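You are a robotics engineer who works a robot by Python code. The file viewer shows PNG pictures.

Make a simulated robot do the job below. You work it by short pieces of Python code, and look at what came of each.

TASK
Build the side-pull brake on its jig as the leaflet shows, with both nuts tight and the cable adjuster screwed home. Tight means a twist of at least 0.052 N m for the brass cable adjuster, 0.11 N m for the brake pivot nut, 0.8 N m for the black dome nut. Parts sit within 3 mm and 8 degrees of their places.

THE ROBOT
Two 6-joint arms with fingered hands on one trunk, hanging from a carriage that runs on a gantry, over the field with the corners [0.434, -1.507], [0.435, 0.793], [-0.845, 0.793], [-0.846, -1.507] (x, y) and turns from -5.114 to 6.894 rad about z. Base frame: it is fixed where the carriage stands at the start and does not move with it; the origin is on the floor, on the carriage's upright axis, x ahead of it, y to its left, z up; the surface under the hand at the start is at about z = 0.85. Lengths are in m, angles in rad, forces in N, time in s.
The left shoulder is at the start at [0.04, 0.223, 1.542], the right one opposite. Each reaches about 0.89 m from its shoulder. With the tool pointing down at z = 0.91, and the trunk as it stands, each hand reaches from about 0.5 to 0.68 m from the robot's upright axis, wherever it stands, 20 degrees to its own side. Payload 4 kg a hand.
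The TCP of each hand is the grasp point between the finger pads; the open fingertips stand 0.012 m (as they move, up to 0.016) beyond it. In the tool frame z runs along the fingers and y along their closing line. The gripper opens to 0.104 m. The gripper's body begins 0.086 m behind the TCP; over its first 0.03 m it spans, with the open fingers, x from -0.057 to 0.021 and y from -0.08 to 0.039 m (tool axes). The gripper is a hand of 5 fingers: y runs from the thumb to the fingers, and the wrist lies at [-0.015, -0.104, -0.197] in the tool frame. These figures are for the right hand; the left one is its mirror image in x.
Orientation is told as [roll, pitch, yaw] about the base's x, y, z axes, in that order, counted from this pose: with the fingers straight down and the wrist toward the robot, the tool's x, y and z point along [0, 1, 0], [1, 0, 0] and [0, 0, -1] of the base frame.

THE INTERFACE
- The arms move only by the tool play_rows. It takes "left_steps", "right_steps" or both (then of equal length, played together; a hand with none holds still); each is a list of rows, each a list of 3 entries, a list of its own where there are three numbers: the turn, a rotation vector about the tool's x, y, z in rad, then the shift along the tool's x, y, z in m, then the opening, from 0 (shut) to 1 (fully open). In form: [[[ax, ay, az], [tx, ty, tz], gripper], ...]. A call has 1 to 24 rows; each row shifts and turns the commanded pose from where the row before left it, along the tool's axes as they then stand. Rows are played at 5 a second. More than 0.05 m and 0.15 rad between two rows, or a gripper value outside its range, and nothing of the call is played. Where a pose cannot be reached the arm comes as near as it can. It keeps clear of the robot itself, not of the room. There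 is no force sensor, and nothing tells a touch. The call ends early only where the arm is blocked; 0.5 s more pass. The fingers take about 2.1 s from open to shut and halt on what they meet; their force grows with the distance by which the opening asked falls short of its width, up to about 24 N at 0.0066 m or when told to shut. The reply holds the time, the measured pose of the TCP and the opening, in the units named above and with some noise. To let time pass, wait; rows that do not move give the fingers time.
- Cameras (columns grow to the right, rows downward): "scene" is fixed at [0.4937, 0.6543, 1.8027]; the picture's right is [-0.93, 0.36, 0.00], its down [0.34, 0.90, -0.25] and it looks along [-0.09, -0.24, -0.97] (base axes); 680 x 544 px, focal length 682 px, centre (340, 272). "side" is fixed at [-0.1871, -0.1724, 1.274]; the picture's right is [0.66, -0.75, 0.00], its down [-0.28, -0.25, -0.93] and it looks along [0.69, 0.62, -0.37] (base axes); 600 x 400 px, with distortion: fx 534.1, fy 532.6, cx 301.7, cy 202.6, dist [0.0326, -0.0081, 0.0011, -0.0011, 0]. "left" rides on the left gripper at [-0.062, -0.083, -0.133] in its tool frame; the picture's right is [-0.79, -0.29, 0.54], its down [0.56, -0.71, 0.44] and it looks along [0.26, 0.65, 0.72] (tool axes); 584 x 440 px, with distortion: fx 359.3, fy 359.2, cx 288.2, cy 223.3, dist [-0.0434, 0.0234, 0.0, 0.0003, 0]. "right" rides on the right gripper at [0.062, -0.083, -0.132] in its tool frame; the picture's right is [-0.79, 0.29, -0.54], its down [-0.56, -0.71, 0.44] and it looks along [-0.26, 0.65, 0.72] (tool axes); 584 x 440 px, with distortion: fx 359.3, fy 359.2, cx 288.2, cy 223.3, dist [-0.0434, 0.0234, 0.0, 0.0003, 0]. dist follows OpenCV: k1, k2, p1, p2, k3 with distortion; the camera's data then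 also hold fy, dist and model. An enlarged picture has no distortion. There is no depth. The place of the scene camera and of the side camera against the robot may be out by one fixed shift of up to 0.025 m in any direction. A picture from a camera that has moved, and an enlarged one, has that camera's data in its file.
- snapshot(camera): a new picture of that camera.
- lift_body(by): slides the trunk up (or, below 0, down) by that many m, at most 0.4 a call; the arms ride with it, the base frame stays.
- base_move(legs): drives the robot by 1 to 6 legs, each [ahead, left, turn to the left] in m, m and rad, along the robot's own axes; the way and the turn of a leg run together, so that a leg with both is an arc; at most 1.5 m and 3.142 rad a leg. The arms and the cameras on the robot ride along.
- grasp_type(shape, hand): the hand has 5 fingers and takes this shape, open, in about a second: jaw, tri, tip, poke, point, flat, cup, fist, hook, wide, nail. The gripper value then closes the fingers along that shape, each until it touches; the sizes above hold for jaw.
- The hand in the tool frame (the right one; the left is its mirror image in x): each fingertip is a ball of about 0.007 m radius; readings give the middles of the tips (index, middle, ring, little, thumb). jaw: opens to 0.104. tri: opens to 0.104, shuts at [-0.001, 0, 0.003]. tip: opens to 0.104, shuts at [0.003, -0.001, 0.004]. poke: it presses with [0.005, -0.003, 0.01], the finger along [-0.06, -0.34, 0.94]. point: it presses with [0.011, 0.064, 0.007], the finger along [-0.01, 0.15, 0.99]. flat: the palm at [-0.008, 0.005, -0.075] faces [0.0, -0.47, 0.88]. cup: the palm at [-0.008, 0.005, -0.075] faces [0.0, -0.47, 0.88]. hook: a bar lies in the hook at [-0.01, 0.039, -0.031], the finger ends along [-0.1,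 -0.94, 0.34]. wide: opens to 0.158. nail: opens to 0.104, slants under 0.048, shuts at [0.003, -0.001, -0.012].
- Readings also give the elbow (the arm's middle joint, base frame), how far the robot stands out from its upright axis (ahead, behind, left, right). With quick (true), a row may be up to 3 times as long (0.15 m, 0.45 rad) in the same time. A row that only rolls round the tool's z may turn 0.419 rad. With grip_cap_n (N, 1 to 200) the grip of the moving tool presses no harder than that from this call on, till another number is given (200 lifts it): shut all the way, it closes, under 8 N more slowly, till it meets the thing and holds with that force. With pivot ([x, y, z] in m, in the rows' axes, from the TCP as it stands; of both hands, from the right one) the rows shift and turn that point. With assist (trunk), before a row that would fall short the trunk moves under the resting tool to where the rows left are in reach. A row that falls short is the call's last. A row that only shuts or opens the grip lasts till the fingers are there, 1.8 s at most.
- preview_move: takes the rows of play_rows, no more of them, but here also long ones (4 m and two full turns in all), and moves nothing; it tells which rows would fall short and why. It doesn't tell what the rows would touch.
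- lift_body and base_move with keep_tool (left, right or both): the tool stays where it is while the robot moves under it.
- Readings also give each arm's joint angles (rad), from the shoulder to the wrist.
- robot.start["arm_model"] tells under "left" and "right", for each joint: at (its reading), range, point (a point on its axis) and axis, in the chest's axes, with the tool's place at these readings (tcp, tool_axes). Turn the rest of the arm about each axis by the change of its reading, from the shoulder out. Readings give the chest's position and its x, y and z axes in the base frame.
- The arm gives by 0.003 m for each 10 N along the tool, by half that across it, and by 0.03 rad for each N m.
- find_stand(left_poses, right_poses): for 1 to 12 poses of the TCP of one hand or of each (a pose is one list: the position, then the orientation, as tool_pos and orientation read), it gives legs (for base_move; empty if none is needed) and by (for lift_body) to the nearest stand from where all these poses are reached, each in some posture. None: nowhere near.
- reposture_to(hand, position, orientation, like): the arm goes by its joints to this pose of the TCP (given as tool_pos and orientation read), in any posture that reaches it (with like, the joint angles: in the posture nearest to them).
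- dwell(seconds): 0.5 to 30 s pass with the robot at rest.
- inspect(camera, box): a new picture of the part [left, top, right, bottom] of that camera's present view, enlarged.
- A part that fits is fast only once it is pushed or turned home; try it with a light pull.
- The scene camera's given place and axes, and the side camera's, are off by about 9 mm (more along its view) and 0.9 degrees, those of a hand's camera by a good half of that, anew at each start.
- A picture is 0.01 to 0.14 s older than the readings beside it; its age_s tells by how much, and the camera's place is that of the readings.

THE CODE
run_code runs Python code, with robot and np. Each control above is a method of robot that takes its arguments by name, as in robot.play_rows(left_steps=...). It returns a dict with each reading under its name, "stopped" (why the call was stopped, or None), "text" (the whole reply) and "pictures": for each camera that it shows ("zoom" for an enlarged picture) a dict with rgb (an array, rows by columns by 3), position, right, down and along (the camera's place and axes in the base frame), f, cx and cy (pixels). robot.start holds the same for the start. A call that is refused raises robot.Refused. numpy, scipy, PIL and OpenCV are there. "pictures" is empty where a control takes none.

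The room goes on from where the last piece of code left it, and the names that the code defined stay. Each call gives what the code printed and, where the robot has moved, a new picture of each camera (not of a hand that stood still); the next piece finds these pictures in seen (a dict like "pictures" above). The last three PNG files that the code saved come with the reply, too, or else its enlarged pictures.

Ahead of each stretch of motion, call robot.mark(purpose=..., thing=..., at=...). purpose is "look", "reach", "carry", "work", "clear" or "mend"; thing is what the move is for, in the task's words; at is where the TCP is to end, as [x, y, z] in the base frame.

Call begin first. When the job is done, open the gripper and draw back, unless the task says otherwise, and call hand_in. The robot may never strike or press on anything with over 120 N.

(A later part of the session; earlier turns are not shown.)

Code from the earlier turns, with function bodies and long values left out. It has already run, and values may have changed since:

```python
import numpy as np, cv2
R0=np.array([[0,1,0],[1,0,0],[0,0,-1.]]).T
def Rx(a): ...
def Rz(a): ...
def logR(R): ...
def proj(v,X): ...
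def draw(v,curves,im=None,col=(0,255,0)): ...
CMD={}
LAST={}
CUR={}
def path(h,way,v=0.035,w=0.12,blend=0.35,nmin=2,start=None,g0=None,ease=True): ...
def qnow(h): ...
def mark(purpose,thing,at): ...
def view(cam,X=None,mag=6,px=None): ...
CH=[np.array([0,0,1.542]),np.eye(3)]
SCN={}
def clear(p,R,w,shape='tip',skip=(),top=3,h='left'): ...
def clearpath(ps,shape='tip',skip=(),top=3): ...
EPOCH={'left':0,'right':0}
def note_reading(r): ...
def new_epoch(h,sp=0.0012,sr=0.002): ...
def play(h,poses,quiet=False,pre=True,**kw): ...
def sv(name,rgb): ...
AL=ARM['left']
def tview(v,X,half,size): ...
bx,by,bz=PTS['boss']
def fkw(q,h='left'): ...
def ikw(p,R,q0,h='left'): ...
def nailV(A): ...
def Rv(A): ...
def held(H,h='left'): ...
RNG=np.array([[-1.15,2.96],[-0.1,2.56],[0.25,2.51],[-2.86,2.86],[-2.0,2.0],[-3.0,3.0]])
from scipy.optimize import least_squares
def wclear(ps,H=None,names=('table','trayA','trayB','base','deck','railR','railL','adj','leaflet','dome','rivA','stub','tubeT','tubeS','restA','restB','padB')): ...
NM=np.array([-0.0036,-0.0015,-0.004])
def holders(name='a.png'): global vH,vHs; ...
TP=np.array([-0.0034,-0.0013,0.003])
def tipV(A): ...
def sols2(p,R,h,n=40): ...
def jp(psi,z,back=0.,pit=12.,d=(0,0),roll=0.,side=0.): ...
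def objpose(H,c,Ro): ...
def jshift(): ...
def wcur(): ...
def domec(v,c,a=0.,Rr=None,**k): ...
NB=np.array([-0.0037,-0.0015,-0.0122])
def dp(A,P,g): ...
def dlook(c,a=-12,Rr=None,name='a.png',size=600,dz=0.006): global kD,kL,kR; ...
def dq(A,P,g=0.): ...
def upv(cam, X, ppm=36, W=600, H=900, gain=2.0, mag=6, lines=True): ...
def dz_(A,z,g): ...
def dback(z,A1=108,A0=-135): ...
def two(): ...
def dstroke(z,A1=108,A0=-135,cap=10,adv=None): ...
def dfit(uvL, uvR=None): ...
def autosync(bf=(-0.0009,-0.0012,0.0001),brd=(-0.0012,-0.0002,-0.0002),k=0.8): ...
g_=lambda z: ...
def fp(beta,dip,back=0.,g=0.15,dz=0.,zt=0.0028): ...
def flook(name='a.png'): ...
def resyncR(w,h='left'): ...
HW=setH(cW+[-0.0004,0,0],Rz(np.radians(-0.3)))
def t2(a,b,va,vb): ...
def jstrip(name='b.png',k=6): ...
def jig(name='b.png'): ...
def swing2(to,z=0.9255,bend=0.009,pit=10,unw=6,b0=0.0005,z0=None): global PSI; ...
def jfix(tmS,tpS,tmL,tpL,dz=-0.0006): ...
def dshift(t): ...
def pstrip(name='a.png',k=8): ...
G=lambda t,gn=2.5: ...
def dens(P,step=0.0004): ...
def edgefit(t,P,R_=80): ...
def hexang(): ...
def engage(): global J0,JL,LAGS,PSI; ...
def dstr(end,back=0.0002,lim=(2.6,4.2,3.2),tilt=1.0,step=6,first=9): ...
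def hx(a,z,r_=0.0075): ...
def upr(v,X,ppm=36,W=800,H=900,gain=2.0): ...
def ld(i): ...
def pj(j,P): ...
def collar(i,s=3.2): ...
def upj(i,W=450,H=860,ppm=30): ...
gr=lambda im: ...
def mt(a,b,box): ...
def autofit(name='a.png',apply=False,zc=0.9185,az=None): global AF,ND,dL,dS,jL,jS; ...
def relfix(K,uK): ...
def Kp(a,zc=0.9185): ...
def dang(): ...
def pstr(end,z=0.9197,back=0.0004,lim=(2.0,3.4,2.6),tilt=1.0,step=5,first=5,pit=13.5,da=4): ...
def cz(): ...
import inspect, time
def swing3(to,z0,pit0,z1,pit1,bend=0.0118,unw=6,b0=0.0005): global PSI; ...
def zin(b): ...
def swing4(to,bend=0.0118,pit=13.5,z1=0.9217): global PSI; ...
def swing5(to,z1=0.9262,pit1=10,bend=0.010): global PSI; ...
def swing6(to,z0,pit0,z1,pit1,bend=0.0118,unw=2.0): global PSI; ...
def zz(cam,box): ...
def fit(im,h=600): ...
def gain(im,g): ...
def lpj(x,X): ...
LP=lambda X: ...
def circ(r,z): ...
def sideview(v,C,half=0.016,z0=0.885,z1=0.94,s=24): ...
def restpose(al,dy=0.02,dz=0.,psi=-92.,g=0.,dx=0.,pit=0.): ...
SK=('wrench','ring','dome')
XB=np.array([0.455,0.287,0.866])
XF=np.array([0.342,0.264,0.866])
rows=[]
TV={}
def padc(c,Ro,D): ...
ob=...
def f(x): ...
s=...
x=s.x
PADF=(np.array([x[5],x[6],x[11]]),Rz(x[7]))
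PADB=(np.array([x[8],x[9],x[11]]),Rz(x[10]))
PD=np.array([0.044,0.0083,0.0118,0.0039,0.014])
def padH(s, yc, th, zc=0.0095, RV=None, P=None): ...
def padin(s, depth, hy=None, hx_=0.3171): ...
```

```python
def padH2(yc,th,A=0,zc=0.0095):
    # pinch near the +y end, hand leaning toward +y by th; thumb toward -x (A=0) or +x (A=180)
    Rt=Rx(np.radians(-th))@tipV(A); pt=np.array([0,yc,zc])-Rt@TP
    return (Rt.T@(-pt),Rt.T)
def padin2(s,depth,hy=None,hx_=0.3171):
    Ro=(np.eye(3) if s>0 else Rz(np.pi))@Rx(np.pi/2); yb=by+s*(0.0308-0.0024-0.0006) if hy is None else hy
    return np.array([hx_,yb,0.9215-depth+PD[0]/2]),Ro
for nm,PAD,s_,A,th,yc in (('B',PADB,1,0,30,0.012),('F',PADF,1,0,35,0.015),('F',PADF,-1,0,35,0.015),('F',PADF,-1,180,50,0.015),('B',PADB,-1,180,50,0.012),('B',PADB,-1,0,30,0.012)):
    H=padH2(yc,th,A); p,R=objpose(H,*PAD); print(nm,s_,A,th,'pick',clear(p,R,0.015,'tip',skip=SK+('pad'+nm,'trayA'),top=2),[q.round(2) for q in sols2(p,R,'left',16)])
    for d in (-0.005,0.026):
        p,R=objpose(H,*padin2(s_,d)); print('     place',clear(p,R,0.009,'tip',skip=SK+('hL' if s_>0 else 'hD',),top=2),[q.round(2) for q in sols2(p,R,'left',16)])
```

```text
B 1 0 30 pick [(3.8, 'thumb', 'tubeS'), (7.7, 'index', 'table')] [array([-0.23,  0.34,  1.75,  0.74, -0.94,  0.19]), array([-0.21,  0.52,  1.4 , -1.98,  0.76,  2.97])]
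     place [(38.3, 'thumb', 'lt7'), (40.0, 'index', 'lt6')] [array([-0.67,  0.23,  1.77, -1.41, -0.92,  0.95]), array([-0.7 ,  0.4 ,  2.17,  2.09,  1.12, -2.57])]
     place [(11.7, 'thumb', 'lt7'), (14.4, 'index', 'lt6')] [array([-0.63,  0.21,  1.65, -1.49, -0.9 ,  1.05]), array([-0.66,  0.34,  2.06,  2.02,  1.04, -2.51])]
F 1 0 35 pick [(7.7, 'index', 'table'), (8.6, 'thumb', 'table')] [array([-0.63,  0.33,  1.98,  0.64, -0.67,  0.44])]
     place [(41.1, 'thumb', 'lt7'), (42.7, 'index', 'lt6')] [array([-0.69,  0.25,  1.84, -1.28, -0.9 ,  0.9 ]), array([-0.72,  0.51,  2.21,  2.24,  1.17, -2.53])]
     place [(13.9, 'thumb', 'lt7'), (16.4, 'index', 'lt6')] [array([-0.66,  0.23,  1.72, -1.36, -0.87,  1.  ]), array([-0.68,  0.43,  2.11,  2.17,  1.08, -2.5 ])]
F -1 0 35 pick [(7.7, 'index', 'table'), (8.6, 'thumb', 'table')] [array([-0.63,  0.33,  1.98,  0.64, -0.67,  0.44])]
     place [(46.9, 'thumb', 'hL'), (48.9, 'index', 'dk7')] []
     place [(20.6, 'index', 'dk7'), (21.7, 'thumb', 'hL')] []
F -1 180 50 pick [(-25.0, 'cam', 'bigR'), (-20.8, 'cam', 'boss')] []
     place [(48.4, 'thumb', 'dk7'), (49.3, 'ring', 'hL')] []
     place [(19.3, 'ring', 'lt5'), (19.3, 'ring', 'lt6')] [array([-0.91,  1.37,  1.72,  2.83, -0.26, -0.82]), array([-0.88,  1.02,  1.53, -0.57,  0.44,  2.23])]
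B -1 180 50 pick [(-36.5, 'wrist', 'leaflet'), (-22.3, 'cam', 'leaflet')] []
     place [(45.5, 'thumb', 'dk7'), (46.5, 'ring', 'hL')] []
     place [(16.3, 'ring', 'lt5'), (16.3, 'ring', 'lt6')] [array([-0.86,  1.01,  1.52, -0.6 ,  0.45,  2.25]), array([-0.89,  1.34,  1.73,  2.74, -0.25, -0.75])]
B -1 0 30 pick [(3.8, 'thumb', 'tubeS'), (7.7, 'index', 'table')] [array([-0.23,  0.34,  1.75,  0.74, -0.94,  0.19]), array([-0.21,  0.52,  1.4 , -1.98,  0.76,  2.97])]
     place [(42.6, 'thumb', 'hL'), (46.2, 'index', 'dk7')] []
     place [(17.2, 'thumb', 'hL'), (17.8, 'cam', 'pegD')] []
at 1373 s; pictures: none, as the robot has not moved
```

```python
print(RNG.round(2)); 
CH0=np.array(LAST['chest position']); CA0=np.array(LAST['chest axes']).T; print(CH0,CA0.round(3))
XK=np.array([bx+0.033,by+0.0618,0.913])
def knobpose(phi,X=XK,A=-90,RV=None,P=None):
    R=Rx(np.radians(-phi))@(tipV(A) if RV is None else RV); return X-R@(TP if P is None else P),R
PADF2=(PADF[0]+[0.012,0,0],PADF[1])
HB=padH(1,0.011,30); HF=padH(-1,-0.015,50)
TS={'wr':([restpose(52,0.02)[:2],restpose(52,0.02,dz=0.05)[:2]],[-0.2,0.3,1.6,0.2,-1.6,-2.8]),
 'pB':([objpose(HB,*PADB)],[-0.23,0.34,1.75,0.74,-0.94,0.19]),
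 'hL':([objpose(HB,*padin(1,d)) for d in (-0.015,0.026)],[-0.67,0.23,1.77,-1.41,-0.92,0.95]),
 'pF':([objpose(HF,*PADF2)],[-0.6,0.1,1.9,-0.8,-1.2,0.8]),
 'hD':([objpose(HF,*padin(-1,d)) for d in (-0.015,0.03)],[-0.7,0.6,1.9,0.8,-0.7,0.2]),
 'adj':([(np.array([0.417,0.543,0.874]),tipV(0))],[-0.3,0.5,1.4,-0.5,-0.7,1.0]),
 'scr':([knobpose(a) for a in (-55,-30,0,25,50)],[-0.3,0.5,1.4,-0.5,-0.9,-0.6])}
def fk_c(q): return AL.fk(np.array(q))
print([m for m in dir(AL) if not m.startswith('_')])
def evalstand(x,y,hd,z,keys=None,verbose=False):
    Rr=Rz(hd-0.021); o=np.array([x,y,z]); res={}
    for k,(ps,q0) in TS.items():
        if keys and k not in keys: continue
        q=np.array(q0,float); m=9; qs=[]
        for p,R in ps:
            p2=CH0+Rr.T@(p-o); R2=Rr.T@R; q=ikw(p2,R2,q,'left'); pp,RR=fkw(q,'left')
            if np.linalg.norm(pp-p2)>1e-3 or np.linalg.norm(logR(RR.T@R2))>1e-2: m=-1; break
            m=min(m,(q-RNG[:,0]).min(),(RNG[:,1]-q).min(),abs(q[4])-0.2,q[2]-0.4); qs.append(q.round(2))
        res[k]=round(m,2)
        if verbose: print(k,round(m,2),*qs)
    return res
t0=time.time(); print(evalstand(0.0721,0.0091,0.021,1.443,verbose=True),time.time()-t0)
```

```text
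[[-1.15  2.96]
 [-0.1   2.56]
 [ 0.25  2.51]
 [-2.86  2.86]
 [-2.    2.  ]
 [-3.    3.  ]]
[0.0741 0.0093 1.443 ] [[ 1.    -0.021 -0.   ]
 [ 0.021  1.     0.   ]
 [ 0.     0.     1.   ]]
['R', 'at', 'ax', 'fk', 'idx', 'ik', 'jac', 'margin', 'pt', 'rng', 'tcp']
wr -1
pB 0.44 [-0.23  0.34  1.74  0.73 -0.94  0.19]
hL 0.31 [-0.67  0.23  1.81 -1.39 -0.93  0.91] [-0.63  0.21  1.65 -1.49 -0.9   1.05]
pF -0.27 [-0.47 -0.37  1.39 -1.97 -0.9   1.17]
hD -1
adj 0.4 [-0.41  0.69  1.61  0.36 -0.6   0.51]
scr -1 [-0.09  0.36  1.67  0.02 -1.4  -1.32] [-0.11  0.68  1.69  0.77 -1.37 -1.28] [ 0.04  0.84  1.29  1.5  -1.42 -1.61]
{'wr': -1, 'pB': np.float64(0.44), 'hL': np.float64(0.31), 'pF': np.float64(-0.27), 'hD': -1, 'adj': np.float64(0.4), 'scr': -1} 0.037915945053100586
at 1373 s; pictures: none, as the robot has not moved
```

```python
import itertools
t0=time.time(); RES=[]
for x,y,hd,z in itertools.product((-0.05,0.03,0.11),(0.0,0.1,0.2,0.3,0.4,0.5),(-0.9,-0.6,-0.3,0.0,0.3),(1.40,1.48,1.56)):
    RES.append(((x,y,hd,z),evalstand(x,y,hd,z)))
print(time.time()-t0)
def best(keys,n=5):
    L=sorted(RES,key=lambda r:-min(r[1][k] for k in keys))[:n]
    print(keys)
    for s_,r in L: print('  ',s_,{k:float(v) for k,v in r.items()})
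best(list(TS)); best(['wr']); best(['wr','pB','hL']); best(['pB','hL','pF','hD']); best(['pF','hD']); best(['adj','scr']); best(['pF','hD','adj','scr'])
```

```text
8.643802404403687
['wr', 'pB', 'hL', 'pF', 'hD', 'adj', 'scr']
   (-0.05, 0.0, -0.9, 1.4) {'wr': -1.0, 'pB': -1.0, 'hL': -1.0, 'pF': 0.23, 'hD': -1.0, 'adj': -1.0, 'scr': -1.0}
   (-0.05, 0.0, -0.9, 1.48) {'wr': -1.0, 'pB': 0.04, 'hL': -0.0, 'pF': 0.2, 'hD': -1.0, 'adj': -1.0, 'scr': -1.0}
   (-0.05, 0.0, -0.9, 1.56) {'wr': -1.0, 'pB': 0.23, 'hL': 0.24, 'pF': 0.18, 'hD': -0.03, 'adj': -1.0, 'scr': -1.0}
   (-0.05, 0.0, -0.6, 1.4) {'wr': -1.0, 'pB': -1.0, 'hL': 0.01, 'pF': 0.09, 'hD': -1.0, 'adj': -1.0, 'scr': -1.0}
   (-0.05, 0.0, -0.6, 1.48) {'wr': -1.0, 'pB': -0.03, 'hL': 0.24, 'pF': 0.1, 'hD': -1.0, 'adj': -1.0, 'scr': -1.0}
['wr']
   (-0.05, 0.3, -0.9, 1.48) {'wr': 0.45, 'pB': 0.32, 'hL': -0.01, 'pF': -0.16, 'hD': -1.0, 'adj': 0.2, 'scr': -1.0}
   (-0.05, 0.4, -0.9, 1.48) {'wr': 0.42, 'pB': 0.23, 'hL': -0.16, 'pF': -1.0, 'hD': 0.1, 'adj': 0.41, 'scr': -0.04}
   (0.03, 0.3, -0.9, 1.48) {'wr': 0.41, 'pB': 0.26, 'hL': -0.2, 'pF': -0.28, 'hD': -1.0, 'adj': 0.11, 'scr': -1.0}
   (-0.05, 0.4, -0.9, 1.4) {'wr': 0.39, 'pB': 0.27, 'hL': -0.23, 'pF': -0.27, 'hD': -1.0, 'adj': 0.3, 'scr': -1.0}
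   (0.03, 0.4, -0.9, 1.48) {'wr': 0.37, 'pB': 0.05, 'hL': -1.0, 'pF': -1.0, 'hD': -1.0, 'adj': 0.22, 'scr': 0.01}
['wr', 'pB', 'hL']
   (-0.05, 0.2, -0.6, 1.48) {'wr': 0.09, 'pB': 0.37, 'hL': 0.09, 'pF': -0.2, 'hD': -1.0, 'adj': 0.37, 'scr': -1.0}
   (0.03, 0.1, -0.6, 1.48) {'wr': 0.16, 'pB': 0.09, 'hL': 0.2, 'pF': -0.17, 'hD': -1.0, 'adj': 0.07, 'scr': -1.0}
   (0.11, 0.1, -0.3, 1.4) {'wr': 0.12, 'pB': 0.39, 'hL': 0.09, 'pF': -1.0, 'hD': -1.0, 'adj': -1.0, 'scr': -1.0}
   (-0.05, 0.2, -0.6, 1.4) {'wr': 0.29, 'pB': 0.54, 'hL': 0.08, 'pF': -0.28, 'hD': -1.0, 'adj': 0.05, 'scr': -1.0}
   (-0.05, 0.2, -0.9, 1.48) {'wr': 0.17, 'pB': 0.06, 'hL': 0.16, 'pF': -0.07, 'hD': -1.0, 'adj': 0.02, 'scr': -1.0}
['pB', 'hL', 'pF', 'hD']
   (-0.05, 0.0, -0.6, 1.56) {'wr': -1.0, 'pB': 0.09, 'hL': 0.43, 'pF': 0.11, 'hD': 0.12, 'adj': -1.0, 'scr': -1.0}
   (-0.05, 0.0, -0.3, 1.56) {'wr': -1.0, 'pB': 0.37, 'hL': 0.38, 'pF': 0.01, 'hD': 0.21, 'adj': 0.03, 'scr': -1.0}
   (-0.05, 0.0, -0.9, 1.56) {'wr': -1.0, 'pB': 0.23, 'hL': 0.24, 'pF': 0.18, 'hD': -0.03, 'adj': -1.0, 'scr': -1.0}
   (-0.05, 0.1, -0.6, 1.56) {'wr': -1.0, 'pB': 0.1, 'hL': 0.27, 'pF': -0.03, 'hD': 0.03, 'adj': -0.12, 'scr': -1.0}
   (0.03, 0.0, -0.3, 1.56) {'wr': -1.0, 'pB': 0.27, 'hL': 0.35, 'pF': -0.03, 'hD': 0.24, 'adj': -0.09, 'scr': -1.0}
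['pF', 'hD']
   (-0.05, 0.0, -0.6, 1.56) {'wr': -1.0, 'pB': 0.09, 'hL': 0.43, 'pF': 0.11, 'hD': 0.12, 'adj': -1.0, 'scr': -1.0}
   (-0.05, 0.0, -0.3, 1.56) {'wr': -1.0, 'pB': 0.37, 'hL': 0.38, 'pF': 0.01, 'hD': 0.21, 'adj': 0.03, 'scr': -1.0}
   (0.03, 0.0, -0.6, 1.56) {'wr': -1.0, 'pB': -0.05, 'hL': 0.3, 'pF': 0.03, 'hD': 0.0, 'adj': -1.0, 'scr': -1.0}
   (-0.05, 0.0, -0.9, 1.56) {'wr': -1.0, 'pB': 0.23, 'hL': 0.24, 'pF': 0.18, 'hD': -0.03, 'adj': -1.0, 'scr': -1.0}
   (-0.05, 0.1, -0.6, 1.56) {'wr': -1.0, 'pB': 0.1, 'hL': 0.27, 'pF': -0.03, 'hD': 0.03, 'adj': -0.12, 'scr': -1.0}
['adj', 'scr']
   (0.11, 0.2, -0.3, 1.48) {'wr': -1.0, 'pB': 0.05, 'hL': -0.19, 'pF': -1.0, 'hD': -1.0, 'adj': 0.35, 'scr': 0.17}
   (0.03, 0.2, -0.3, 1.4) {'wr': -1.0, 'pB': 0.13, 'hL': -0.22, 'pF': -1.0, 'hD': -1.0, 'adj': 0.43, 'scr': 0.12}
   (0.03, 0.3, -0.6, 1.48) {'wr': 0.16, 'pB': 0.07, 'hL': -0.27, 'pF': -1.0, 'hD': -0.06, 'adj': 0.37, 'scr': 0.1}
   (-0.05, 0.2, -0.3, 1.4) {'wr': -1.0, 'pB': 0.21, 'hL': -0.12, 'pF': -1.0, 'hD': -1.0, 'adj': 0.63, 'scr': 0.09}
   (-0.05, 0.4, -0.6, 1.48) {'wr': 0.11, 'pB': -0.01, 'hL': -0.3, 'pF': -1.0, 'hD': 0.09, 'adj': 0.21, 'scr': 0.09}
['pF', 'hD', 'adj', 'scr']
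   (-0.05, 0.0, -0.9, 1.4) {'wr': -1.0, 'pB': -1.0, 'hL': -1.0, 'pF': 0.23, 'hD': -1.0, 'adj': -1.0, 'scr': -1.0}
   (-0.05, 0.0, -0.9, 1.48) {'wr': -1.0, 'pB': 0.04, 'hL': -0.0, 'pF': 0.2, 'hD': -1.0, 'adj': -1.0, 'scr': -1.0}
   (-0.05, 0.0, -0.9, 1.56) {'wr': -1.0, 'pB': 0.23, 'hL': 0.24, 'pF': 0.18, 'hD': -0.03, 'adj': -1.0, 'scr': -1.0}
   (-0.05, 0.0, -0.6, 1.4) {'wr': -1.0, 'pB': -1.0, 'hL': 0.01, 'pF': 0.09, 'hD': -1.0, 'adj': -1.0, 'scr': -1.0}
   (-0.05, 0.0, -0.6, 1.48) {'wr': -1.0, 'pB': -0.03, 'hL': 0.24, 'pF': 0.1, 'hD': -1.0, 'adj': -1.0, 'scr': -1.0}
at 1373 s; pictures: none, as the robot has not moved
```

```python
fn=[k for k,v in globals().items() if callable(v) and getattr(v,'__module__',None) in (None,'__main__',globals().get('__name__')) and not k.startswith('_')]
print(fn)
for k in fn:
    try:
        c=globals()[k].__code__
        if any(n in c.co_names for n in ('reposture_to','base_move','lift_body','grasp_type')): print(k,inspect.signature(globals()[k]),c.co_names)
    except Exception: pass
print(R0)
```

```text
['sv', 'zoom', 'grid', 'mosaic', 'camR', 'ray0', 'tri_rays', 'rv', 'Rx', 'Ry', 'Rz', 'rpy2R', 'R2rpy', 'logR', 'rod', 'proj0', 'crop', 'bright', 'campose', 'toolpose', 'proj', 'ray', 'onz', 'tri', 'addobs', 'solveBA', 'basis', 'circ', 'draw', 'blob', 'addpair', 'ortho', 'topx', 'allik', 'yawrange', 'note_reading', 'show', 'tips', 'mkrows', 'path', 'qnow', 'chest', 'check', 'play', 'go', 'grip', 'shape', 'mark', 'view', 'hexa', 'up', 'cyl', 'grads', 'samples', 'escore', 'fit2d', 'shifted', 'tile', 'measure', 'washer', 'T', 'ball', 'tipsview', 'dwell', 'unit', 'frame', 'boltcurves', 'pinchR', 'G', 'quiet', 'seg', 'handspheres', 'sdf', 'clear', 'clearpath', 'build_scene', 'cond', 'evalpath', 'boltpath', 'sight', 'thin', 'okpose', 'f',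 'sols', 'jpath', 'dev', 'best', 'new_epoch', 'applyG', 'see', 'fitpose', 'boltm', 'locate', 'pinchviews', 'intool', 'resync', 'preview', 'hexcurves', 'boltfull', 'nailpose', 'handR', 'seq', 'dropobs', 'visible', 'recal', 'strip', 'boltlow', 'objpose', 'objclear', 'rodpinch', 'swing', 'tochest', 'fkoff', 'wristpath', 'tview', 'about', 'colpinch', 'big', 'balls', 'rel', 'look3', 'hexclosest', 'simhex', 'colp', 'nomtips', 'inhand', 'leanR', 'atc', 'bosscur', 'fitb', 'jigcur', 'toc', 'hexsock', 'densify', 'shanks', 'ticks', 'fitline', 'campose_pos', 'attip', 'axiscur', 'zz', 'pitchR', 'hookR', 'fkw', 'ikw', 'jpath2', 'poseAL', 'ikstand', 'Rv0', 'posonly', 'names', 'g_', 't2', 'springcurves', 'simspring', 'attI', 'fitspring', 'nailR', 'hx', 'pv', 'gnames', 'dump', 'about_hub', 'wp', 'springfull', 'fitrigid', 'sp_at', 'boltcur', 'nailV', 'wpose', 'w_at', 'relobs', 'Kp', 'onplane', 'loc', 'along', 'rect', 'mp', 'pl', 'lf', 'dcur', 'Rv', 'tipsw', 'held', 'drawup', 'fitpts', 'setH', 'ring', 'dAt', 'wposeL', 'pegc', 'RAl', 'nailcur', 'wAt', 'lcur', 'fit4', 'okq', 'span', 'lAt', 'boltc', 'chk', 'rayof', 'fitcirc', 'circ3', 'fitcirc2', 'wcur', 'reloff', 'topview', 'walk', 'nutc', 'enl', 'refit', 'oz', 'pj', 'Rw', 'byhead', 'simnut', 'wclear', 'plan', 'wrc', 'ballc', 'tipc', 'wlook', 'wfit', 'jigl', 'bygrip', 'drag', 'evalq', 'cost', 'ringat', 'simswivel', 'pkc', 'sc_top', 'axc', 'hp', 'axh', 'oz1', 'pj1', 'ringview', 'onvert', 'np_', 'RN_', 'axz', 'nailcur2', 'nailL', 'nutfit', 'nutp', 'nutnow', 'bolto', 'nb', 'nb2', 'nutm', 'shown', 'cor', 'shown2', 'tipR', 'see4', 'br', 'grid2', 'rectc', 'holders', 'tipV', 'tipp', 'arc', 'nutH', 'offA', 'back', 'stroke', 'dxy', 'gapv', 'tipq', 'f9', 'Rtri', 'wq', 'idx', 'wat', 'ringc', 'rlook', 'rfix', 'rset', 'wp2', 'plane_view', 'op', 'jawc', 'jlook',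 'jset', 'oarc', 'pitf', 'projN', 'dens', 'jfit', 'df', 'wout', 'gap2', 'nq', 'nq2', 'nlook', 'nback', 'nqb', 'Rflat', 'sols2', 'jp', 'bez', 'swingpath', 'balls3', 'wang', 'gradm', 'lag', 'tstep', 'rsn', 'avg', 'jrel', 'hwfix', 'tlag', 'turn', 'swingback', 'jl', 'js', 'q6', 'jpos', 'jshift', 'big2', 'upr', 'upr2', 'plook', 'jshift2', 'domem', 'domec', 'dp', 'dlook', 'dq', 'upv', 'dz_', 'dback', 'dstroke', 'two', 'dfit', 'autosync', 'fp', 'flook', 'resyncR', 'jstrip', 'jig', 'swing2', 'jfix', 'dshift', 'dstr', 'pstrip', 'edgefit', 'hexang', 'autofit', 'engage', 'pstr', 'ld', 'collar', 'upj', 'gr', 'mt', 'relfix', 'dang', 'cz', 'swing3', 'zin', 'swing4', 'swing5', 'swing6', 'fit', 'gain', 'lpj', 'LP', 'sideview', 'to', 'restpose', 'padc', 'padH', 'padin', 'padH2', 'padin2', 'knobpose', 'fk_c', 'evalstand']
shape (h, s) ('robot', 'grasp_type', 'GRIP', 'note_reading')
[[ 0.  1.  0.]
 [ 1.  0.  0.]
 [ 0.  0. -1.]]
at 1373 s; pictures: none, as the robot has not moved
```

```python
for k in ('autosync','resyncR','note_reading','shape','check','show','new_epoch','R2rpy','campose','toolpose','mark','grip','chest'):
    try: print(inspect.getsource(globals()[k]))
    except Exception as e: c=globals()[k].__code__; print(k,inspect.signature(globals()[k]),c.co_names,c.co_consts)
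c=play.__code__; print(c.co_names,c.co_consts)
c=view.__code__; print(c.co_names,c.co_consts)
pa,Ra,_=jp(-12,0.9235+0.045,0.03,13.5); qa=ikw(pa,Ra,qnow('left'))
pe,Re,_=restpose(52,0.02,dz=0.045); S=sols2(pe,Re,'left',20); print(qa.round(2),[q.round(2) for q in S])
for qe in S:
    ps=[fkw(qa+(qe-qa)*t,'left')+(0.,) for t in np.linspace(0,1,21)]
    print(qe.round(2),clearpath(ps,'tri',skip=SK),wclear(ps,names=('table','trayA','deck','leaflet','bolt','hD','hL','tubeT','restA','wheel'))[:3])
    print(np.array([p[0] for p in ps[::4]]).round(3))
```

```text
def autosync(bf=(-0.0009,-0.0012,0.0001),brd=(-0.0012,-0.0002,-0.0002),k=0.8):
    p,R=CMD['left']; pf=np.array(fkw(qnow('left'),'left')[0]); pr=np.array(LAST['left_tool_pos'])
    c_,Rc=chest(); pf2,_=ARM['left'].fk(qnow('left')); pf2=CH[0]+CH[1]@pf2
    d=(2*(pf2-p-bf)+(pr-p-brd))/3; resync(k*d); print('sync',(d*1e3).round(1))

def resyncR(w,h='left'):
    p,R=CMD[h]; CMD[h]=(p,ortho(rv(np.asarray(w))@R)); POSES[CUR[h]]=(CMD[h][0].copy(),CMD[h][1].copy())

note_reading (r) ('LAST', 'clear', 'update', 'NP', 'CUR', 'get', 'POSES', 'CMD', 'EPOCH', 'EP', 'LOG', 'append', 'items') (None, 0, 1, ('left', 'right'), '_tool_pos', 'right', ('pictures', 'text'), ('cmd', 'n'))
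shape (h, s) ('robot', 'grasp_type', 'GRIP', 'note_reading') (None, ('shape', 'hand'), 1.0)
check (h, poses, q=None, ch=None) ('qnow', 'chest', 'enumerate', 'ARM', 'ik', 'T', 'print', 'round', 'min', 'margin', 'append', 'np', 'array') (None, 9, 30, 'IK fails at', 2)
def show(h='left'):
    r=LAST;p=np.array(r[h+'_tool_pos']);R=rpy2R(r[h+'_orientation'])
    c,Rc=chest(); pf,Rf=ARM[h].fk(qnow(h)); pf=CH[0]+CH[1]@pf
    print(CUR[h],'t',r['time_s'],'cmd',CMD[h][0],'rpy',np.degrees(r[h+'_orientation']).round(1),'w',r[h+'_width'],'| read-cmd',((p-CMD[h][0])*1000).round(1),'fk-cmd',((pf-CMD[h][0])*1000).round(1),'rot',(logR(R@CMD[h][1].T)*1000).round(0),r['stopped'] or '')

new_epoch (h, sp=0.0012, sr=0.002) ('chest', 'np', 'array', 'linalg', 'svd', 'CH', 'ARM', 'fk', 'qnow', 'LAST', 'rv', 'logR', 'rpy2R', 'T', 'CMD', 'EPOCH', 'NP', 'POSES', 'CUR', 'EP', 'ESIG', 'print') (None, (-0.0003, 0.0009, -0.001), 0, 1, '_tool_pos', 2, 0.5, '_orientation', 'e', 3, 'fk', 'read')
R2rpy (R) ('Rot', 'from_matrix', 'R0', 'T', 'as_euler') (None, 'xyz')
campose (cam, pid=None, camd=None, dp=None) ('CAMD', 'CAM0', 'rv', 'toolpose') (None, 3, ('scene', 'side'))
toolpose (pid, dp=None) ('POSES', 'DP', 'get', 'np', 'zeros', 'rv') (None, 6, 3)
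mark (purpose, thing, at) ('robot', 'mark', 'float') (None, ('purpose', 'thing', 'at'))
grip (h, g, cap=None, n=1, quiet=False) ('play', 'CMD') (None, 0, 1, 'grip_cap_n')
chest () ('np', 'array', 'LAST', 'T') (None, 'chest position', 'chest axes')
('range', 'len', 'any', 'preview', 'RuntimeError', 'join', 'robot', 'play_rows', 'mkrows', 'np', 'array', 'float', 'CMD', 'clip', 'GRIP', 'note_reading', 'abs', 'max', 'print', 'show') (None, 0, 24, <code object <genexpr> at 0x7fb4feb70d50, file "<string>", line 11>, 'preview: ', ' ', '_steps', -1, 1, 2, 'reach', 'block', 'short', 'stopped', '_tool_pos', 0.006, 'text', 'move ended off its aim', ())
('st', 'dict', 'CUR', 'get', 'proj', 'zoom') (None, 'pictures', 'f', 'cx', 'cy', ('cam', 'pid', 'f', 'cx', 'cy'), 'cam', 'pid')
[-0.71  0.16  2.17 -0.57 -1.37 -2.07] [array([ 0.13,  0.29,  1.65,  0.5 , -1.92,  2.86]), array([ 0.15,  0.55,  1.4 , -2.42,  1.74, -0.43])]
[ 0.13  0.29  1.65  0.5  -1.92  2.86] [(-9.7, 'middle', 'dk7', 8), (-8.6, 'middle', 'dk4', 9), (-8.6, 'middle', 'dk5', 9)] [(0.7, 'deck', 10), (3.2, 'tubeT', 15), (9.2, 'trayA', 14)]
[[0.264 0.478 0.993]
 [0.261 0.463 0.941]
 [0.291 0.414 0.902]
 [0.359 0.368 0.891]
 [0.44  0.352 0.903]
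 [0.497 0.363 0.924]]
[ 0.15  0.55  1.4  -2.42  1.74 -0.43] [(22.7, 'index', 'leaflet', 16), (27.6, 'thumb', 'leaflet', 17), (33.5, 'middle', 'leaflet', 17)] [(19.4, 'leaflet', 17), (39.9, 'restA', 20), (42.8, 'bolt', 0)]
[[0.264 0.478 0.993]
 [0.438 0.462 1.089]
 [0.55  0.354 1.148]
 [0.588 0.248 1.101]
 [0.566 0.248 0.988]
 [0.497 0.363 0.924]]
at 1373 s; pictures: none, as the robot has not moved
```

```python
def ikat(st_,p,R,q):
    x,y,hd,z=st_; Rr=Rz(hd); pc=Rr.T@(p-np.array([x,y,z])); Rc=Rr.T@R
    r=AL.ik(pc,Rc,np.array(q,float)); q=r[0] if isinstance(r,tuple) else r
    pp,RR=AL.fk(q)[:2]
    if np.linalg.norm(pp-pc)>1e-3 or np.linalg.norm(logR(RR.T@Rc))>1e-2: return None,-1
    return q,min((q-RNG[:,0]).min(),(RNG[:,1]-q).min(),abs(q[4])-0.2,q[2]-0.4)
def grp(st_,ps,seeds):
    bestm=-1; bq=None
    for q0 in seeds:
        q=q0; m=9; qs=[]
        for p,R in ps:
            q,mm=ikat(st_,p,R,q)
            if q is None or q[4]>0: m=-1; break
            m=min(m,mm); qs.append(q)
        if m>bestm: bestm=m; bq=qs
        if m>-0.5: break
    return round(float(bestm),2),bq
def scr_range(st_,A=-90):
    for q0 in ([-0.1,0.6,1.6,0.6,-1.3,-1.3],[0.2,0.3,1.4,0.,-1.3,-2.0],[-0.4,0.8,1.6,1.3,-1.0,-1.2]):
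        q,m=ikat(st_,*knobpose(-20,A=A),q0)
        if q is not None and m>0.08 and q[4]<0: break
    else: return (0,0)
    out=[]
    for sg,lim in ((-1,-65),(1,55)):
        a=-20; qq=q
        while a!=lim:
            n_=a+sg*15 if abs(lim-a)>15 else lim
            qq,m=ikat(st_,*knobpose(n_,A=A),qq)
            if qq is None or m<0.08: break
            a=n_
        out.append(a)
    return tuple(out)
SE={'wr':[[-0.2,0.3,1.6,0.2,-1.6,-2.8],[-0.5,0.6,1.6,0.8,-1.3,-2.8]],'pB':[[-0.23,0.34,1.75,0.74,-0.94,0.19],[-0.5,0.8,1.6,1.4,-0.9,-0.3]],'hL':[[-0.67,0.23,1.77,-1.41,-0.92,0.95]],'pF':[[-0.6,0.1,1.9,-0.8,-1.2,0.8],[-0.4,0,1.4,-1.8,-0.9,1.2]],'hD':[[-0.7,0.6,1.9,0.8,-0.7,0.2],[-0.8,1.0,1.5,2.3,-0.4,-0.6]],'adj':[[-0.3,0.5,1.4,0.3,-0.7,0.5]]}
t0=time.time(); RES=[]
for st_ in itertools.product((-0.25,-0.15,-0.05,0.07),(-0.2,-0.1,0.01,0.1,0.2,0.3,0.45,0.6),(-1.2,-0.9,-0.6,-0.3,0.02,0.3),(1.33,1.443,1.53,1.61)):
    r={k:grp(st_,TS[k][0],SE[k])[0] for k in SE}; r['rng']=scr_range(st_); r['scr']=(r['rng'][1]-r['rng'][0]-90)/100; RES.append((st_,r))
print(time.time()-t0)
def best(keys,n=5,flt=lambda s:True):
    L=sorted([r for r in RES if flt(r[0])],key=lambda r:-min(r[1][k] for k in keys))[:n]
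    print(keys)
    for s_,r in L: print('  ',s_,r)
best(list(SE)+['scr'],3); best(['wr','pB','hL']); best(['wr','pB','hL','pF','hD'],3); best(['pB','hL','pF','hD']); best(['adj','scr'],8); best(['wr'],4,lambda s:s[2]>0)
```

```text
49.20261311531067
['wr', 'pB', 'hL', 'pF', 'hD', 'adj', 'scr']
   (-0.15, 0.3, -0.6, 1.443) {'wr': 0.0, 'pB': 0.33, 'hL': 0.02, 'pF': -0.2, 'hD': 0.22, 'adj': 0.63, 'rng': (-65, 40), 'scr': 0.15}
   (-0.25, -0.2, -1.2, 1.33) {'wr': -1.0, 'pB': -1.0, 'hL': -1.0, 'pF': -1.0, 'hD': -1.0, 'adj': -1.0, 'rng': (0, 0), 'scr': -0.9}
   (-0.25, -0.2, -1.2, 1.443) {'wr': -1.0, 'pB': -1.0, 'hL': -1.0, 'pF': 0.23, 'hD': -1.0, 'adj': -1.0, 'rng': (0, 0), 'scr': -0.9}
['wr', 'pB', 'hL']
   (-0.15, 0.3, -0.9, 1.443) {'wr': 0.31, 'pB': 0.39, 'hL': 0.21, 'pF': -0.02, 'hD': -1.0, 'adj': 0.22, 'rng': (0, 0), 'scr': -0.9}
   (-0.15, 0.2, -0.6, 1.33) {'wr': 0.2, 'pB': 0.62, 'hL': 0.29, 'pF': -0.16, 'hD': -1.0, 'adj': -1.0, 'rng': (0, 0), 'scr': -0.9}
   (-0.25, 0.45, -0.9, 1.33) {'wr': 0.17, 'pB': 0.55, 'hL': 0.14, 'pF': -1.0, 'hD': -1.0, 'adj': 0.63, 'rng': (0, 0), 'scr': -0.9}
   (-0.15, 0.2, -0.9, 1.443) {'wr': 0.2, 'pB': 0.12, 'hL': 0.25, 'pF': 0.09, 'hD': -1.0, 'adj': -1.0, 'rng': (0, 0), 'scr': -0.9}
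   (-0.15, 0.45, -1.2, 1.53) {'wr': 0.36, 'pB': 0.21, 'hL': 0.11, 'pF': -1.0, 'hD': -1.0, 'adj': 0.46, 'rng': (-65, -20), 'scr': -0.45}
['wr', 'pB', 'hL', 'pF', 'hD']
   (-0.15, 0.3, -0.6, 1.443) {'wr': 0.0, 'pB': 0.33, 'hL': 0.02, 'pF': -0.2, 'hD': 0.22, 'adj': 0.63, 'rng': (-65, 40), 'scr': 0.15}
   (-0.25, -0.2, -1.2, 1.33) {'wr': -1.0, 'pB': -1.0, 'hL': -1.0, 'pF': -1.0, 'hD': -1.0, 'adj': -1.0, 'rng': (0, 0), 'scr': -0.9}
   (-0.25, -0.2, -1.2, 1.443) {'wr': -1.0, 'pB': -1.0, 'hL': -1.0, 'pF': 0.23, 'hD': -1.0, 'adj': -1.0, 'rng': (0, 0), 'scr': -0.9}
['pB', 'hL', 'pF', 'hD']
   (-0.25, -0.1, -0.3, 1.33) {'wr': -1.0, 'pB': 0.25, 'hL': 0.84, 'pF': 0.27, 'hD': 0.35, 'adj': -1.0, 'rng': (0, 0), 'scr': -0.9}
   (0.07, -0.2, 0.02, 1.443) {'wr': -1.0, 'pB': 0.69, 'hL': 0.42, 'pF': 0.23, 'hD': 0.32, 'adj': 0.3, 'rng': (0, 0), 'scr': -0.9}
   (-0.05, -0.2, 0.02, 1.33) {'wr': -1.0, 'pB': 0.82, 'hL': 0.64, 'pF': 0.18, 'hD': 0.6, 'adj': 0.33, 'rng': (0, 0), 'scr': -0.9}
   (-0.05, -0.1, -0.3, 1.53) {'wr': -1.0, 'pB': 0.45, 'hL': 0.58, 'pF': 0.17, 'hD': 0.12, 'adj': -1.0, 'rng': (0, 0), 'scr': -0.9}
   (-0.15, -0.1, -0.3, 1.443) {'wr': -1.0, 'pB': 0.47, 'hL': 0.69, 'pF': 0.21, 'hD': 0.11, 'adj': -1.0, 'rng': (0, 0), 'scr': -0.9}
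['adj', 'scr']
   (-0.25, 0.45, -0.6, 1.33) {'wr': -1.0, 'pB': 0.15, 'hL': -0.13, 'pF': -1.0, 'hD': 0.29, 'adj': 0.39, 'rng': (-65, 55), 'scr': 0.3}
   (-0.05, 0.2, -0.3, 1.33) {'wr': -1.0, 'pB': 0.23, 'hL': -0.2, 'pF': -1.0, 'hD': -1.0, 'adj': 0.41, 'rng': (-65, 55), 'scr': 0.3}
   (-0.05, 0.3, -0.6, 1.443) {'wr': 0.16, 'pB': 0.21, 'hL': -0.17, 'pF': -1.0, 'hD': 0.05, 'adj': 0.5, 'rng': (-65, 55), 'scr': 0.3}
   (0.07, 0.2, -0.3, 1.443) {'wr': -1.0, 'pB': 0.09, 'hL': -0.2, 'pF': -1.0, 'hD': -1.0, 'adj': 0.39, 'rng': (-65, 55), 'scr': 0.3}
   (-0.15, 0.45, -0.6, 1.443) {'wr': 0.05, 'pB': 0.03, 'hL': -0.23, 'pF': -1.0, 'hD': 0.15, 'adj': 0.23, 'rng': (-65, 55), 'scr': 0.3}
   (-0.25, 0.3, -0.6, 1.33) {'wr': -1.0, 'pB': 0.48, 'hL': 0.16, 'pF': -0.13, 'hD': -1.0, 'adj': 0.78, 'rng': (-65, 40), 'scr': 0.15}
   (-0.25, 0.6, -0.9, 1.33) {'wr': -1.0, 'pB': 0.25, 'hL': -0.02, 'pF': -1.0, 'hD': 0.32, 'adj': 0.45, 'rng': (-65, 40), 'scr': 0.15}
   (-0.15, 0.2, -0.3, 1.33) {'wr': -1.0, 'pB': 0.28, 'hL': -0.04, 'pF': -1.0, 'hD': -1.0, 'adj': 0.68, 'rng': (-65, 40), 'scr': 0.15}
['wr']
   (-0.25, -0.2, 0.02, 1.33) {'wr': -1.0, 'pB': -1.0, 'hL': 0.38, 'pF': 0.15, 'hD': -1.0, 'adj': -1.0, 'rng': (0, 0), 'scr': -0.9}
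   (-0.25, -0.2, 0.02, 1.443) {'wr': -1.0, 'pB': -1.0, 'hL': -1.0, 'pF': -1.0, 'hD': -1.0, 'adj': -1.0, 'rng': (0, 0), 'scr': -0.9}
   (-0.25, -0.2, 0.02, 1.53) {'wr': -1.0, 'pB': -1.0, 'hL': -1.0, 'pF': -1.0, 'hD': -1.0, 'adj': -1.0, 'rng': (0, 0), 'scr': -0.9}
   (-0.25, -0.2, 0.02, 1.61) {'wr': -1.0, 'pB': -1.0, 'hL': -1.0, 'pF': -1.0, 'hD': -1.0, 'adj': -1.0, 'rng': (0, 0), 'scr': -0.9}
at 1373 s; pictures: none, as the robot has not moved
```

```python
print('wr near')
L=[]
for st_ in itertools.product((0.0,0.07,0.12),(0.01,0.06,0.11,0.16),(-0.3,-0.4,-0.5,-0.6),(1.40,1.443,1.5)):
    m=grp(st_,TS['wr'][0],SE['wr'])[0]
    if m>0.12: L.append((round(np.hypot(st_[0]-0.07,st_[1]-0.01)+0.4*abs(st_[2])+abs(st_[3]-1.443),3),st_,m))
for l in sorted(L)[:6]: print(l)
print('pads near')
L=[]
for st_ in itertools.product((-0.07,0.0,0.07),(-0.12,-0.06,0.01,0.06),(0.02,-0.15,-0.3,-0.45),(1.443,1.5,1.56,1.61)):
    r={k:grp(st_,TS[k][0],SE[k])[0] for k in ('pB','hL','pF','hD')}
    L.append((-min(r.values()),st_,r))
for l in sorted(L,key=lambda l:l[0])[:14]: print(l)
print([k for k in robot.start['pictures']])
sv('a.png',np.hstack([robot.start['pictures']['right']['rgb'],robot.start['pictures']['left']['rgb']]))
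```

```text
wr near
(np.float64(0.231), (0.12, 0.06, -0.4, 1.443), 0.16)
(np.float64(0.234), (0.12, 0.06, -0.3, 1.4), 0.17)
(np.float64(0.272), (0.12, 0.11, -0.4, 1.443), 0.15)
(np.float64(0.3), (0.07, 0.11, -0.5, 1.443), 0.24)
(np.float64(0.303), (0.07, 0.11, -0.4, 1.4), 0.23)
(np.float64(0.312), (0.12, 0.11, -0.5, 1.443), 0.22)
pads near
(-0.14, (-0.07, -0.12, -0.15, 1.5), {'pB': 0.31, 'hL': 0.59, 'pF': 0.14, 'hD': 0.28})
(-0.13, (-0.07, -0.12, -0.15, 1.443), {'pB': 0.66, 'hL': 0.65, 'pF': 0.13, 'hD': 0.19})
(-0.13, (0.0, -0.12, -0.15, 1.5), {'pB': 0.53, 'hL': 0.55, 'pF': 0.13, 'hD': 0.17})
(-0.12, (-0.07, -0.06, -0.3, 1.56), {'pB': 0.15, 'hL': 0.47, 'pF': 0.12, 'hD': 0.24})
(-0.1, (-0.07, -0.12, -0.3, 1.5), {'pB': 0.47, 'hL': 0.56, 'pF': 0.21, 'hD': 0.1})
(-0.06, (0.0, -0.12, 0.02, 1.5), {'pB': 0.57, 'hL': 0.54, 'pF': 0.06, 'hD': 0.53})
(-0.06, (0.07, -0.12, 0.02, 1.5), {'pB': 0.62, 'hL': 0.55, 'pF': 0.06, 'hD': 0.4})
(-0.04, (0.0, -0.06, -0.15, 1.56), {'pB': 0.47, 'hL': 0.44, 'pF': 0.04, 'hD': 0.44})
(-0.04, (0.07, -0.12, 0.02, 1.56), {'pB': 0.45, 'hL': 0.52, 'pF': 0.09, 'hD': 0.04})
(-0.03, (-0.07, -0.12, 0.02, 1.443), {'pB': 0.53, 'hL': 0.54, 'pF': 0.03, 'hD': 0.65})
(-0.03, (-0.07, -0.06, -0.15, 1.5), {'pB': 0.58, 'hL': 0.48, 'pF': 0.03, 'hD': 0.37})
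(-0.02, (0.0, -0.12, 0.02, 1.443), {'pB': 0.65, 'hL': 0.6, 'pF': 0.02, 'hD': 0.48})
(-0.02, (0.07, -0.06, -0.15, 1.56), {'pB': 0.39, 'hL': 0.44, 'pF': 0.02, 'hD': 0.13})
(-0.01, (-0.07, 0.01, -0.3, 1.56), {'pB': 0.38, 'hL': 0.37, 'pF': 0.01, 'hD': 0.21})
['scene', 'right', 'left', 'side']
at 1373 s; pictures: a.png
```

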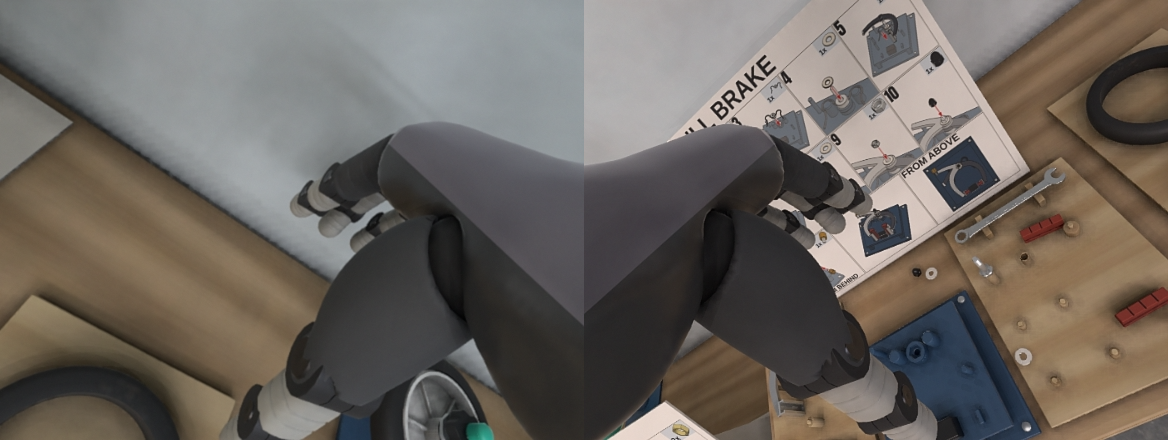

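```python
c=new_epoch.__code__; import dis, io
L=[]
WRP=[restpose(52,0.02)[:2],restpose(52,0.02,dz=0.05)[:2],restpose(52,0.02,dz=0.11)[:2]]
for st_ in itertools.product((0.03,0.07,0.12),(0.01,0.06,0.11,0.16),(-0.4,-0.5,-0.6,-0.7),(1.5,)):
    m,qs=grp(st_,WRP,SE['wr'])
    if m>0.03: L.append((round(np.hypot(st_[0]-0.07,st_[1]-0.01)+0.4*abs(st_[2]),3),st_,m,[q.round(2) for q in qs]))
for l in sorted(L,key=lambda l:l[0])[:10]: print(l)
buf=io.StringIO(); dis.dis(new_epoch,file=buf); print(' '.join(l.split('(')[-1].rstrip(')') for l in buf.getvalue().splitlines() if '(' in l))
print(CH,EPOCH,CUR,CMD['right'])
```

```text
(np.float64(0.3), (0.07, 0.11, -0.5, 1.5), 0.06, [array([-0.46,  0.59,  1.76,  0.8 , -1.29, -2.94]), array([-0.56,  0.75,  1.94,  0.89, -1.29, -2.79]), array([-0.74,  1.09,  2.14,  1.04, -1.1 , -2.54])])
(np.float64(0.312), (0.12, 0.11, -0.5, 1.5), 0.1, [array([-0.6 ,  0.56,  1.87,  0.74, -1.24, -2.9 ]), array([-0.71,  0.73,  2.05,  0.82, -1.21, -2.73]), array([-0.95,  1.16,  2.24,  0.91, -0.94, -2.4 ])])
(np.float64(0.35), (0.07, 0.16, -0.5, 1.5), 0.07, [array([-0.38,  0.44,  1.78,  0.65, -1.4 , -2.93]), array([-0.44,  0.55,  1.96,  0.73, -1.46, -2.8 ]), array([-0.52,  0.75,  2.16,  0.87, -1.45, -2.61])])
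(np.float64(0.358), (0.12, 0.16, -0.5, 1.5), 0.09, [array([-0.51,  0.4 ,  1.89,  0.6 , -1.37, -2.91]), array([-0.58,  0.51,  2.07,  0.66, -1.42, -2.78]), array([-0.68,  0.73,  2.27,  0.78, -1.4 , -2.56])])
(np.float64(0.39), (0.07, 0.16, -0.6, 1.5), 0.18, [array([-0.52,  0.55,  1.83,  0.75, -1.26, -2.82]), array([-0.62,  0.7 ,  2.01,  0.82, -1.26, -2.66]), array([-0.8 ,  1.05,  2.2 ,  0.95, -1.08, -2.4 ])])
(np.float64(0.395), (0.03, 0.16, -0.6, 1.5), 0.14, [array([-0.41,  0.58,  1.73,  0.79, -1.29, -2.86]), array([-0.5 ,  0.72,  1.91,  0.88, -1.3 , -2.71]), array([-0.65,  1.02,  2.11,  1.03, -1.16, -2.49])])
(np.float64(0.398), (0.12, 0.16, -0.6, 1.5), 0.21, [array([-0.64,  0.49,  1.92,  0.67, -1.23, -2.79]), array([-0.74,  0.64,  2.1 ,  0.72, -1.23, -2.63]), array([-0.93,  0.99,  2.3 ,  0.8 , -1.05, -2.33])])
chest + NULL c, Rc c np array + NULL|self -0.0003, 0.0009, -0.001 0 * - c np linalg svd + NULL|self Rc u, _ vt, u vt @ Rc c, Rc CH 0 CH 1 ARM h fk + NULL|self qnow + NULL h p, R c, Rc p @ + pf np array + NULL|self LAST h '_tool_pos' + pr pf, pr + 2 / rv + NULL 0.5 logR + NULL rpy2R + NULL LAST h '_orientation' + Rc, R @ T @ * Rc @ R @ CMD h EPOCH h 1 += h NP 0 'e' pid CMD h POSES pid pid CUR h h EPOCH h EP pid sp 3 * sr 3 * + ESIG h EPOCH h print + NULL h 'fk' pf 'read' pr None
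[array([0.0743, 0.0079, 1.4431]), array([[ 0.9998, -0.0209,  0.    ],
       [ 0.0209,  0.9998,  0.    ],
       [ 0.    ,  0.    ,  1.    ]])] {'left': 7, 'right': 5} {'left': 'left716', 'right': 'right183e'} (array([ 0.4508, -0.0277,  0.9797]), array([[-0.9881,  0.1381,  0.0673],
       [ 0.1514,  0.9497,  0.2741],
       [-0.0261,  0.281 , -0.9593]]))
at 1373 s; pictures: none, as the robot has not moved
```

```python
def basepose(): return np.array(LAST['robot x, y, heading'],float)
def legto(x,y,hd):
    b=basepose(); d=Rz(-b[2])[:2,:2]@(np.array([x,y])-b[:2]); th=hd-b[2]
    V=np.eye(2) if abs(th)<1e-6 else np.array([[np.sin(th),-(1-np.cos(th))],[1-np.cos(th),np.sin(th)]])/th
    return [float(v) for v in np.r_[np.linalg.solve(V,d),th]]
def sweep(p,R,leg,n=12):
    b=basepose(); out=[]
    for t in np.linspace(0,1,n+1):
        th=leg[2]*t; V=np.eye(2) if abs(th)<1e-6 else np.array([[np.sin(th),-(1-np.cos(th))],[1-np.cos(th),np.sin(th)]])/th
        o=b[:2]+Rz(b[2])[:2,:2]@(V@np.array(leg[:2])*t); Rr=Rz(th)
        out.append((np.r_[o,0]+Rr@(p-np.r_[b[:2],0]),Rr@R,0.))
    return out
S1=(0.12,0.12,-0.55); leg=legto(*S1); b=basepose()
pe,Re,_=restpose(52,0.02,dz=0.10,dx=-0.01); Rr=Rz(-leg[2]); p0=np.r_[b[:2],0]+Rr@(pe-np.r_[S1[:2],0]); R0_=Rr@Re
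sw=sweep(p0,R0_,leg); WN=('table','trayA','deck','leaflet','bolt','hD','hL','tubeT','restA','wheel')
print(leg,p0,sw[-1][0],pe,clearpath(sw,'tri',skip=SK),wclear(sw,names=WN)[:3])
pl_,Rl_=CMD['left']; ps=path('left',[(p0,R0_,0.)],start=(pl_+[0,0,0.057],Rl_)); print(len(ps),clearpath(ps,'tri',skip=SK),wclear(ps,names=WN)[:3])
q=qnow('left'); 
for p,R,g in ps[::2]+[ps[-1]]:
    q,m=ikat((0.0743,0.008,0.021,1.5),p,R,q); print(q.round(2),round(m,2))
```

```text
[0.019072581214982547, 0.11764634308140948, -0.5710000000000001] [0.2492 0.4155 0.9791] [0.4871 0.3627 0.9791] [0.4871 0.3627 0.9791] [(43.0, 'index', 'hD', 3), (52.8, 'thumb', 'hD', 3), (53.1, 'middle', 'hD', 3)] [(45.4, 'hD', 3), (52.5, 'bolt', 7), (65.1, 'hL', 3)]
12 [(68.6, 'middle', 'hD', 4), (71.5, 'ring', 'hD', 0), (71.6, 'thumb', 'hD', 10)] [(50.8, 'bolt', 1), (53.4, 'hD', 4), (68.3, 'hL', 1)]
[-0.68  0.14  2.03 -0.56 -1.24 -2.02] 0.24
[-0.74  0.23  2.13 -0.34 -1.26 -2.14] 0.33
[-0.81  0.39  2.22 -0.06 -1.27 -2.21] 0.29
[-0.9   0.62  2.27  0.23 -1.21 -2.22] 0.24
[-0.99  0.9   2.28  0.51 -1.05 -2.21] 0.16
[-1.05  1.13  2.25  0.77 -0.87 -2.29] 0.1
[-1.06  1.16  2.24  0.83 -0.84 -2.33] 0.09
at 1373 s; pictures: none, as the robot has not moved
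```

```python
def after_body(r):
    note_reading(r); print('stopped:',r['stopped'],'base',r['robot x, y, heading'],'chest',r['chest position'])
    for h in ('left','right'): new_epoch(h)
pe,Re,_=restpose(52,0.02,dz=0.085,dx=-0.01)
mark('carry','wrench',list(restpose(52,0.02)[0]))
old=CMD['left']; oldR=CMD['right']
r=robot.lift_body(by=0.057); after_body(r)
print('vs old',((CMD['left'][0]-old[0])*1e3).round(1),(logR(CMD['left'][1]@old[1].T)*1e3).round(0))
leg=legto(*S1); b=basepose(); Rr=Rz(-leg[2]); p0=np.r_[b[:2],0]+Rr@(pe-np.r_[S1[:2],0]); R0_=Rr@Re
ps=path('left',[(p0,R0_,0.)]); print(clearpath(ps,'tri',skip=SK),wclear(ps,names=WN)[:3])
r=play('left',ps)
```

```text
stopped: None base [0.0715, 0.0129, 0.021] chest [0.0743, 0.0101, 1.4997]
left fk [0.27   0.4765 1.0037] read [0.2695 0.4774 1.0039]
right fk [ 0.4507 -0.0263  1.0364] read [ 0.4497 -0.0283  1.036 ]
vs old [-1.1  0.8 56. ] [0. 2. 2.]
[(61.2, 'thumb', 'hD', 11), (62.3, 'middle', 'hD', 6), (66.2, 'index', 'hD', 9)] [(46.7, 'hD', 4), (48.5, 'bolt', 1), (65.5, 'hL', 1)]
left718 t 1377.3 cmd [0.2492 0.4155 0.9641] rpy [  15.4   32.  -157.8] w 0.0 | read-cmd [ 0.   0.  -0.9] fk-cmd [ 0.3  0.3 -0. ] rot [ 3. -4.  3.]
at 1377 s; pictures: scene, right, left, side
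```

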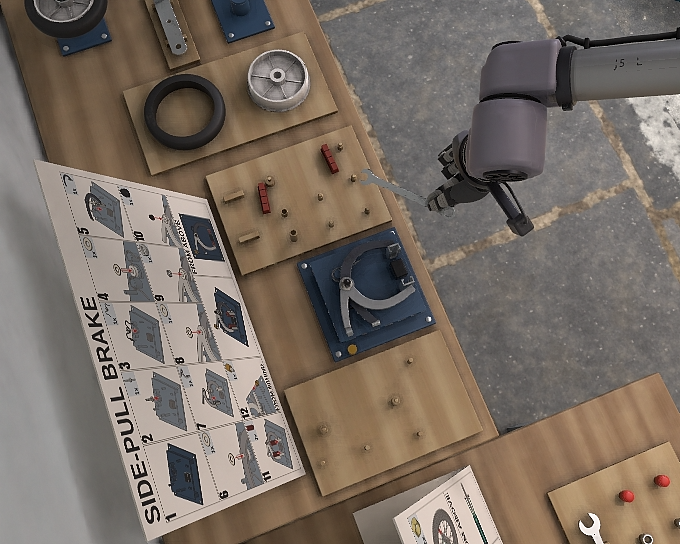

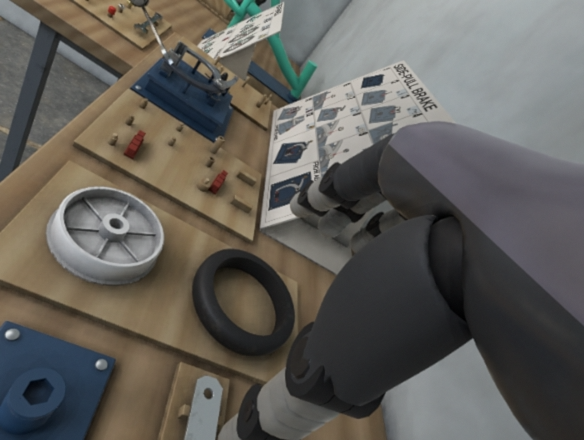

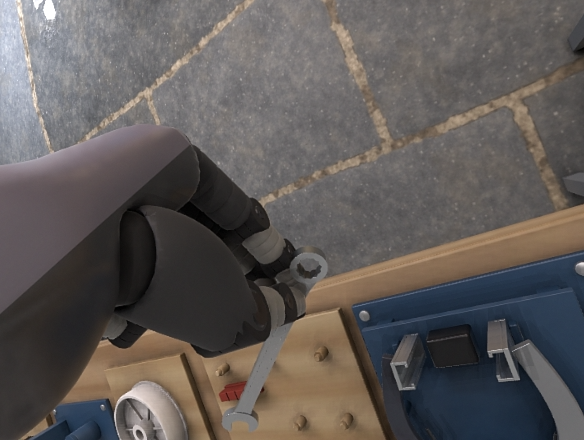

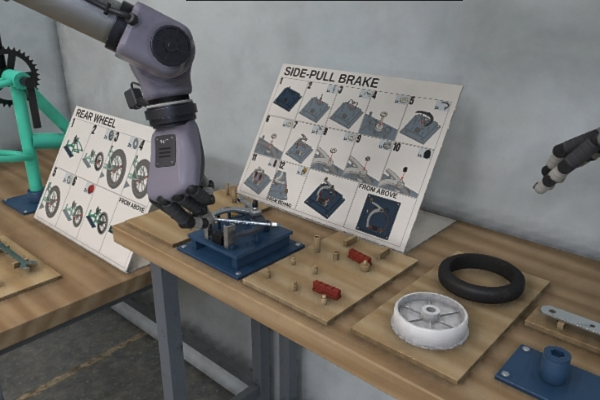

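```python
c,Ro=held(HW); VW={}; row=[]
Xm=c+Ro@[0.015,0,0]
for cm,m in (('scene',5),('side',4.5),('left',1.8)):
    v=view(cm,Xm,m); t=tview(v,Xm,300 if cm!='left' else 260,640); VW[cm]=t; row.append(draw(G(t,1.4),wcur()))
sv('a.png',np.hstack(row)); print(LAST['left_fingertips'],LAST['left_width'])
```

```text
scaled a.png 0.9895833333333334
[[-0.0054, 0.005, 0.0037], [0.0105, 0.0024, 0.0033], [0.0266, -0.0041, -0.0667], [0.0428, -0.007, -0.0703], [0.0016, -0.0046, 0.0012]] 0.0
at 1377 s; pictures: a.png
```

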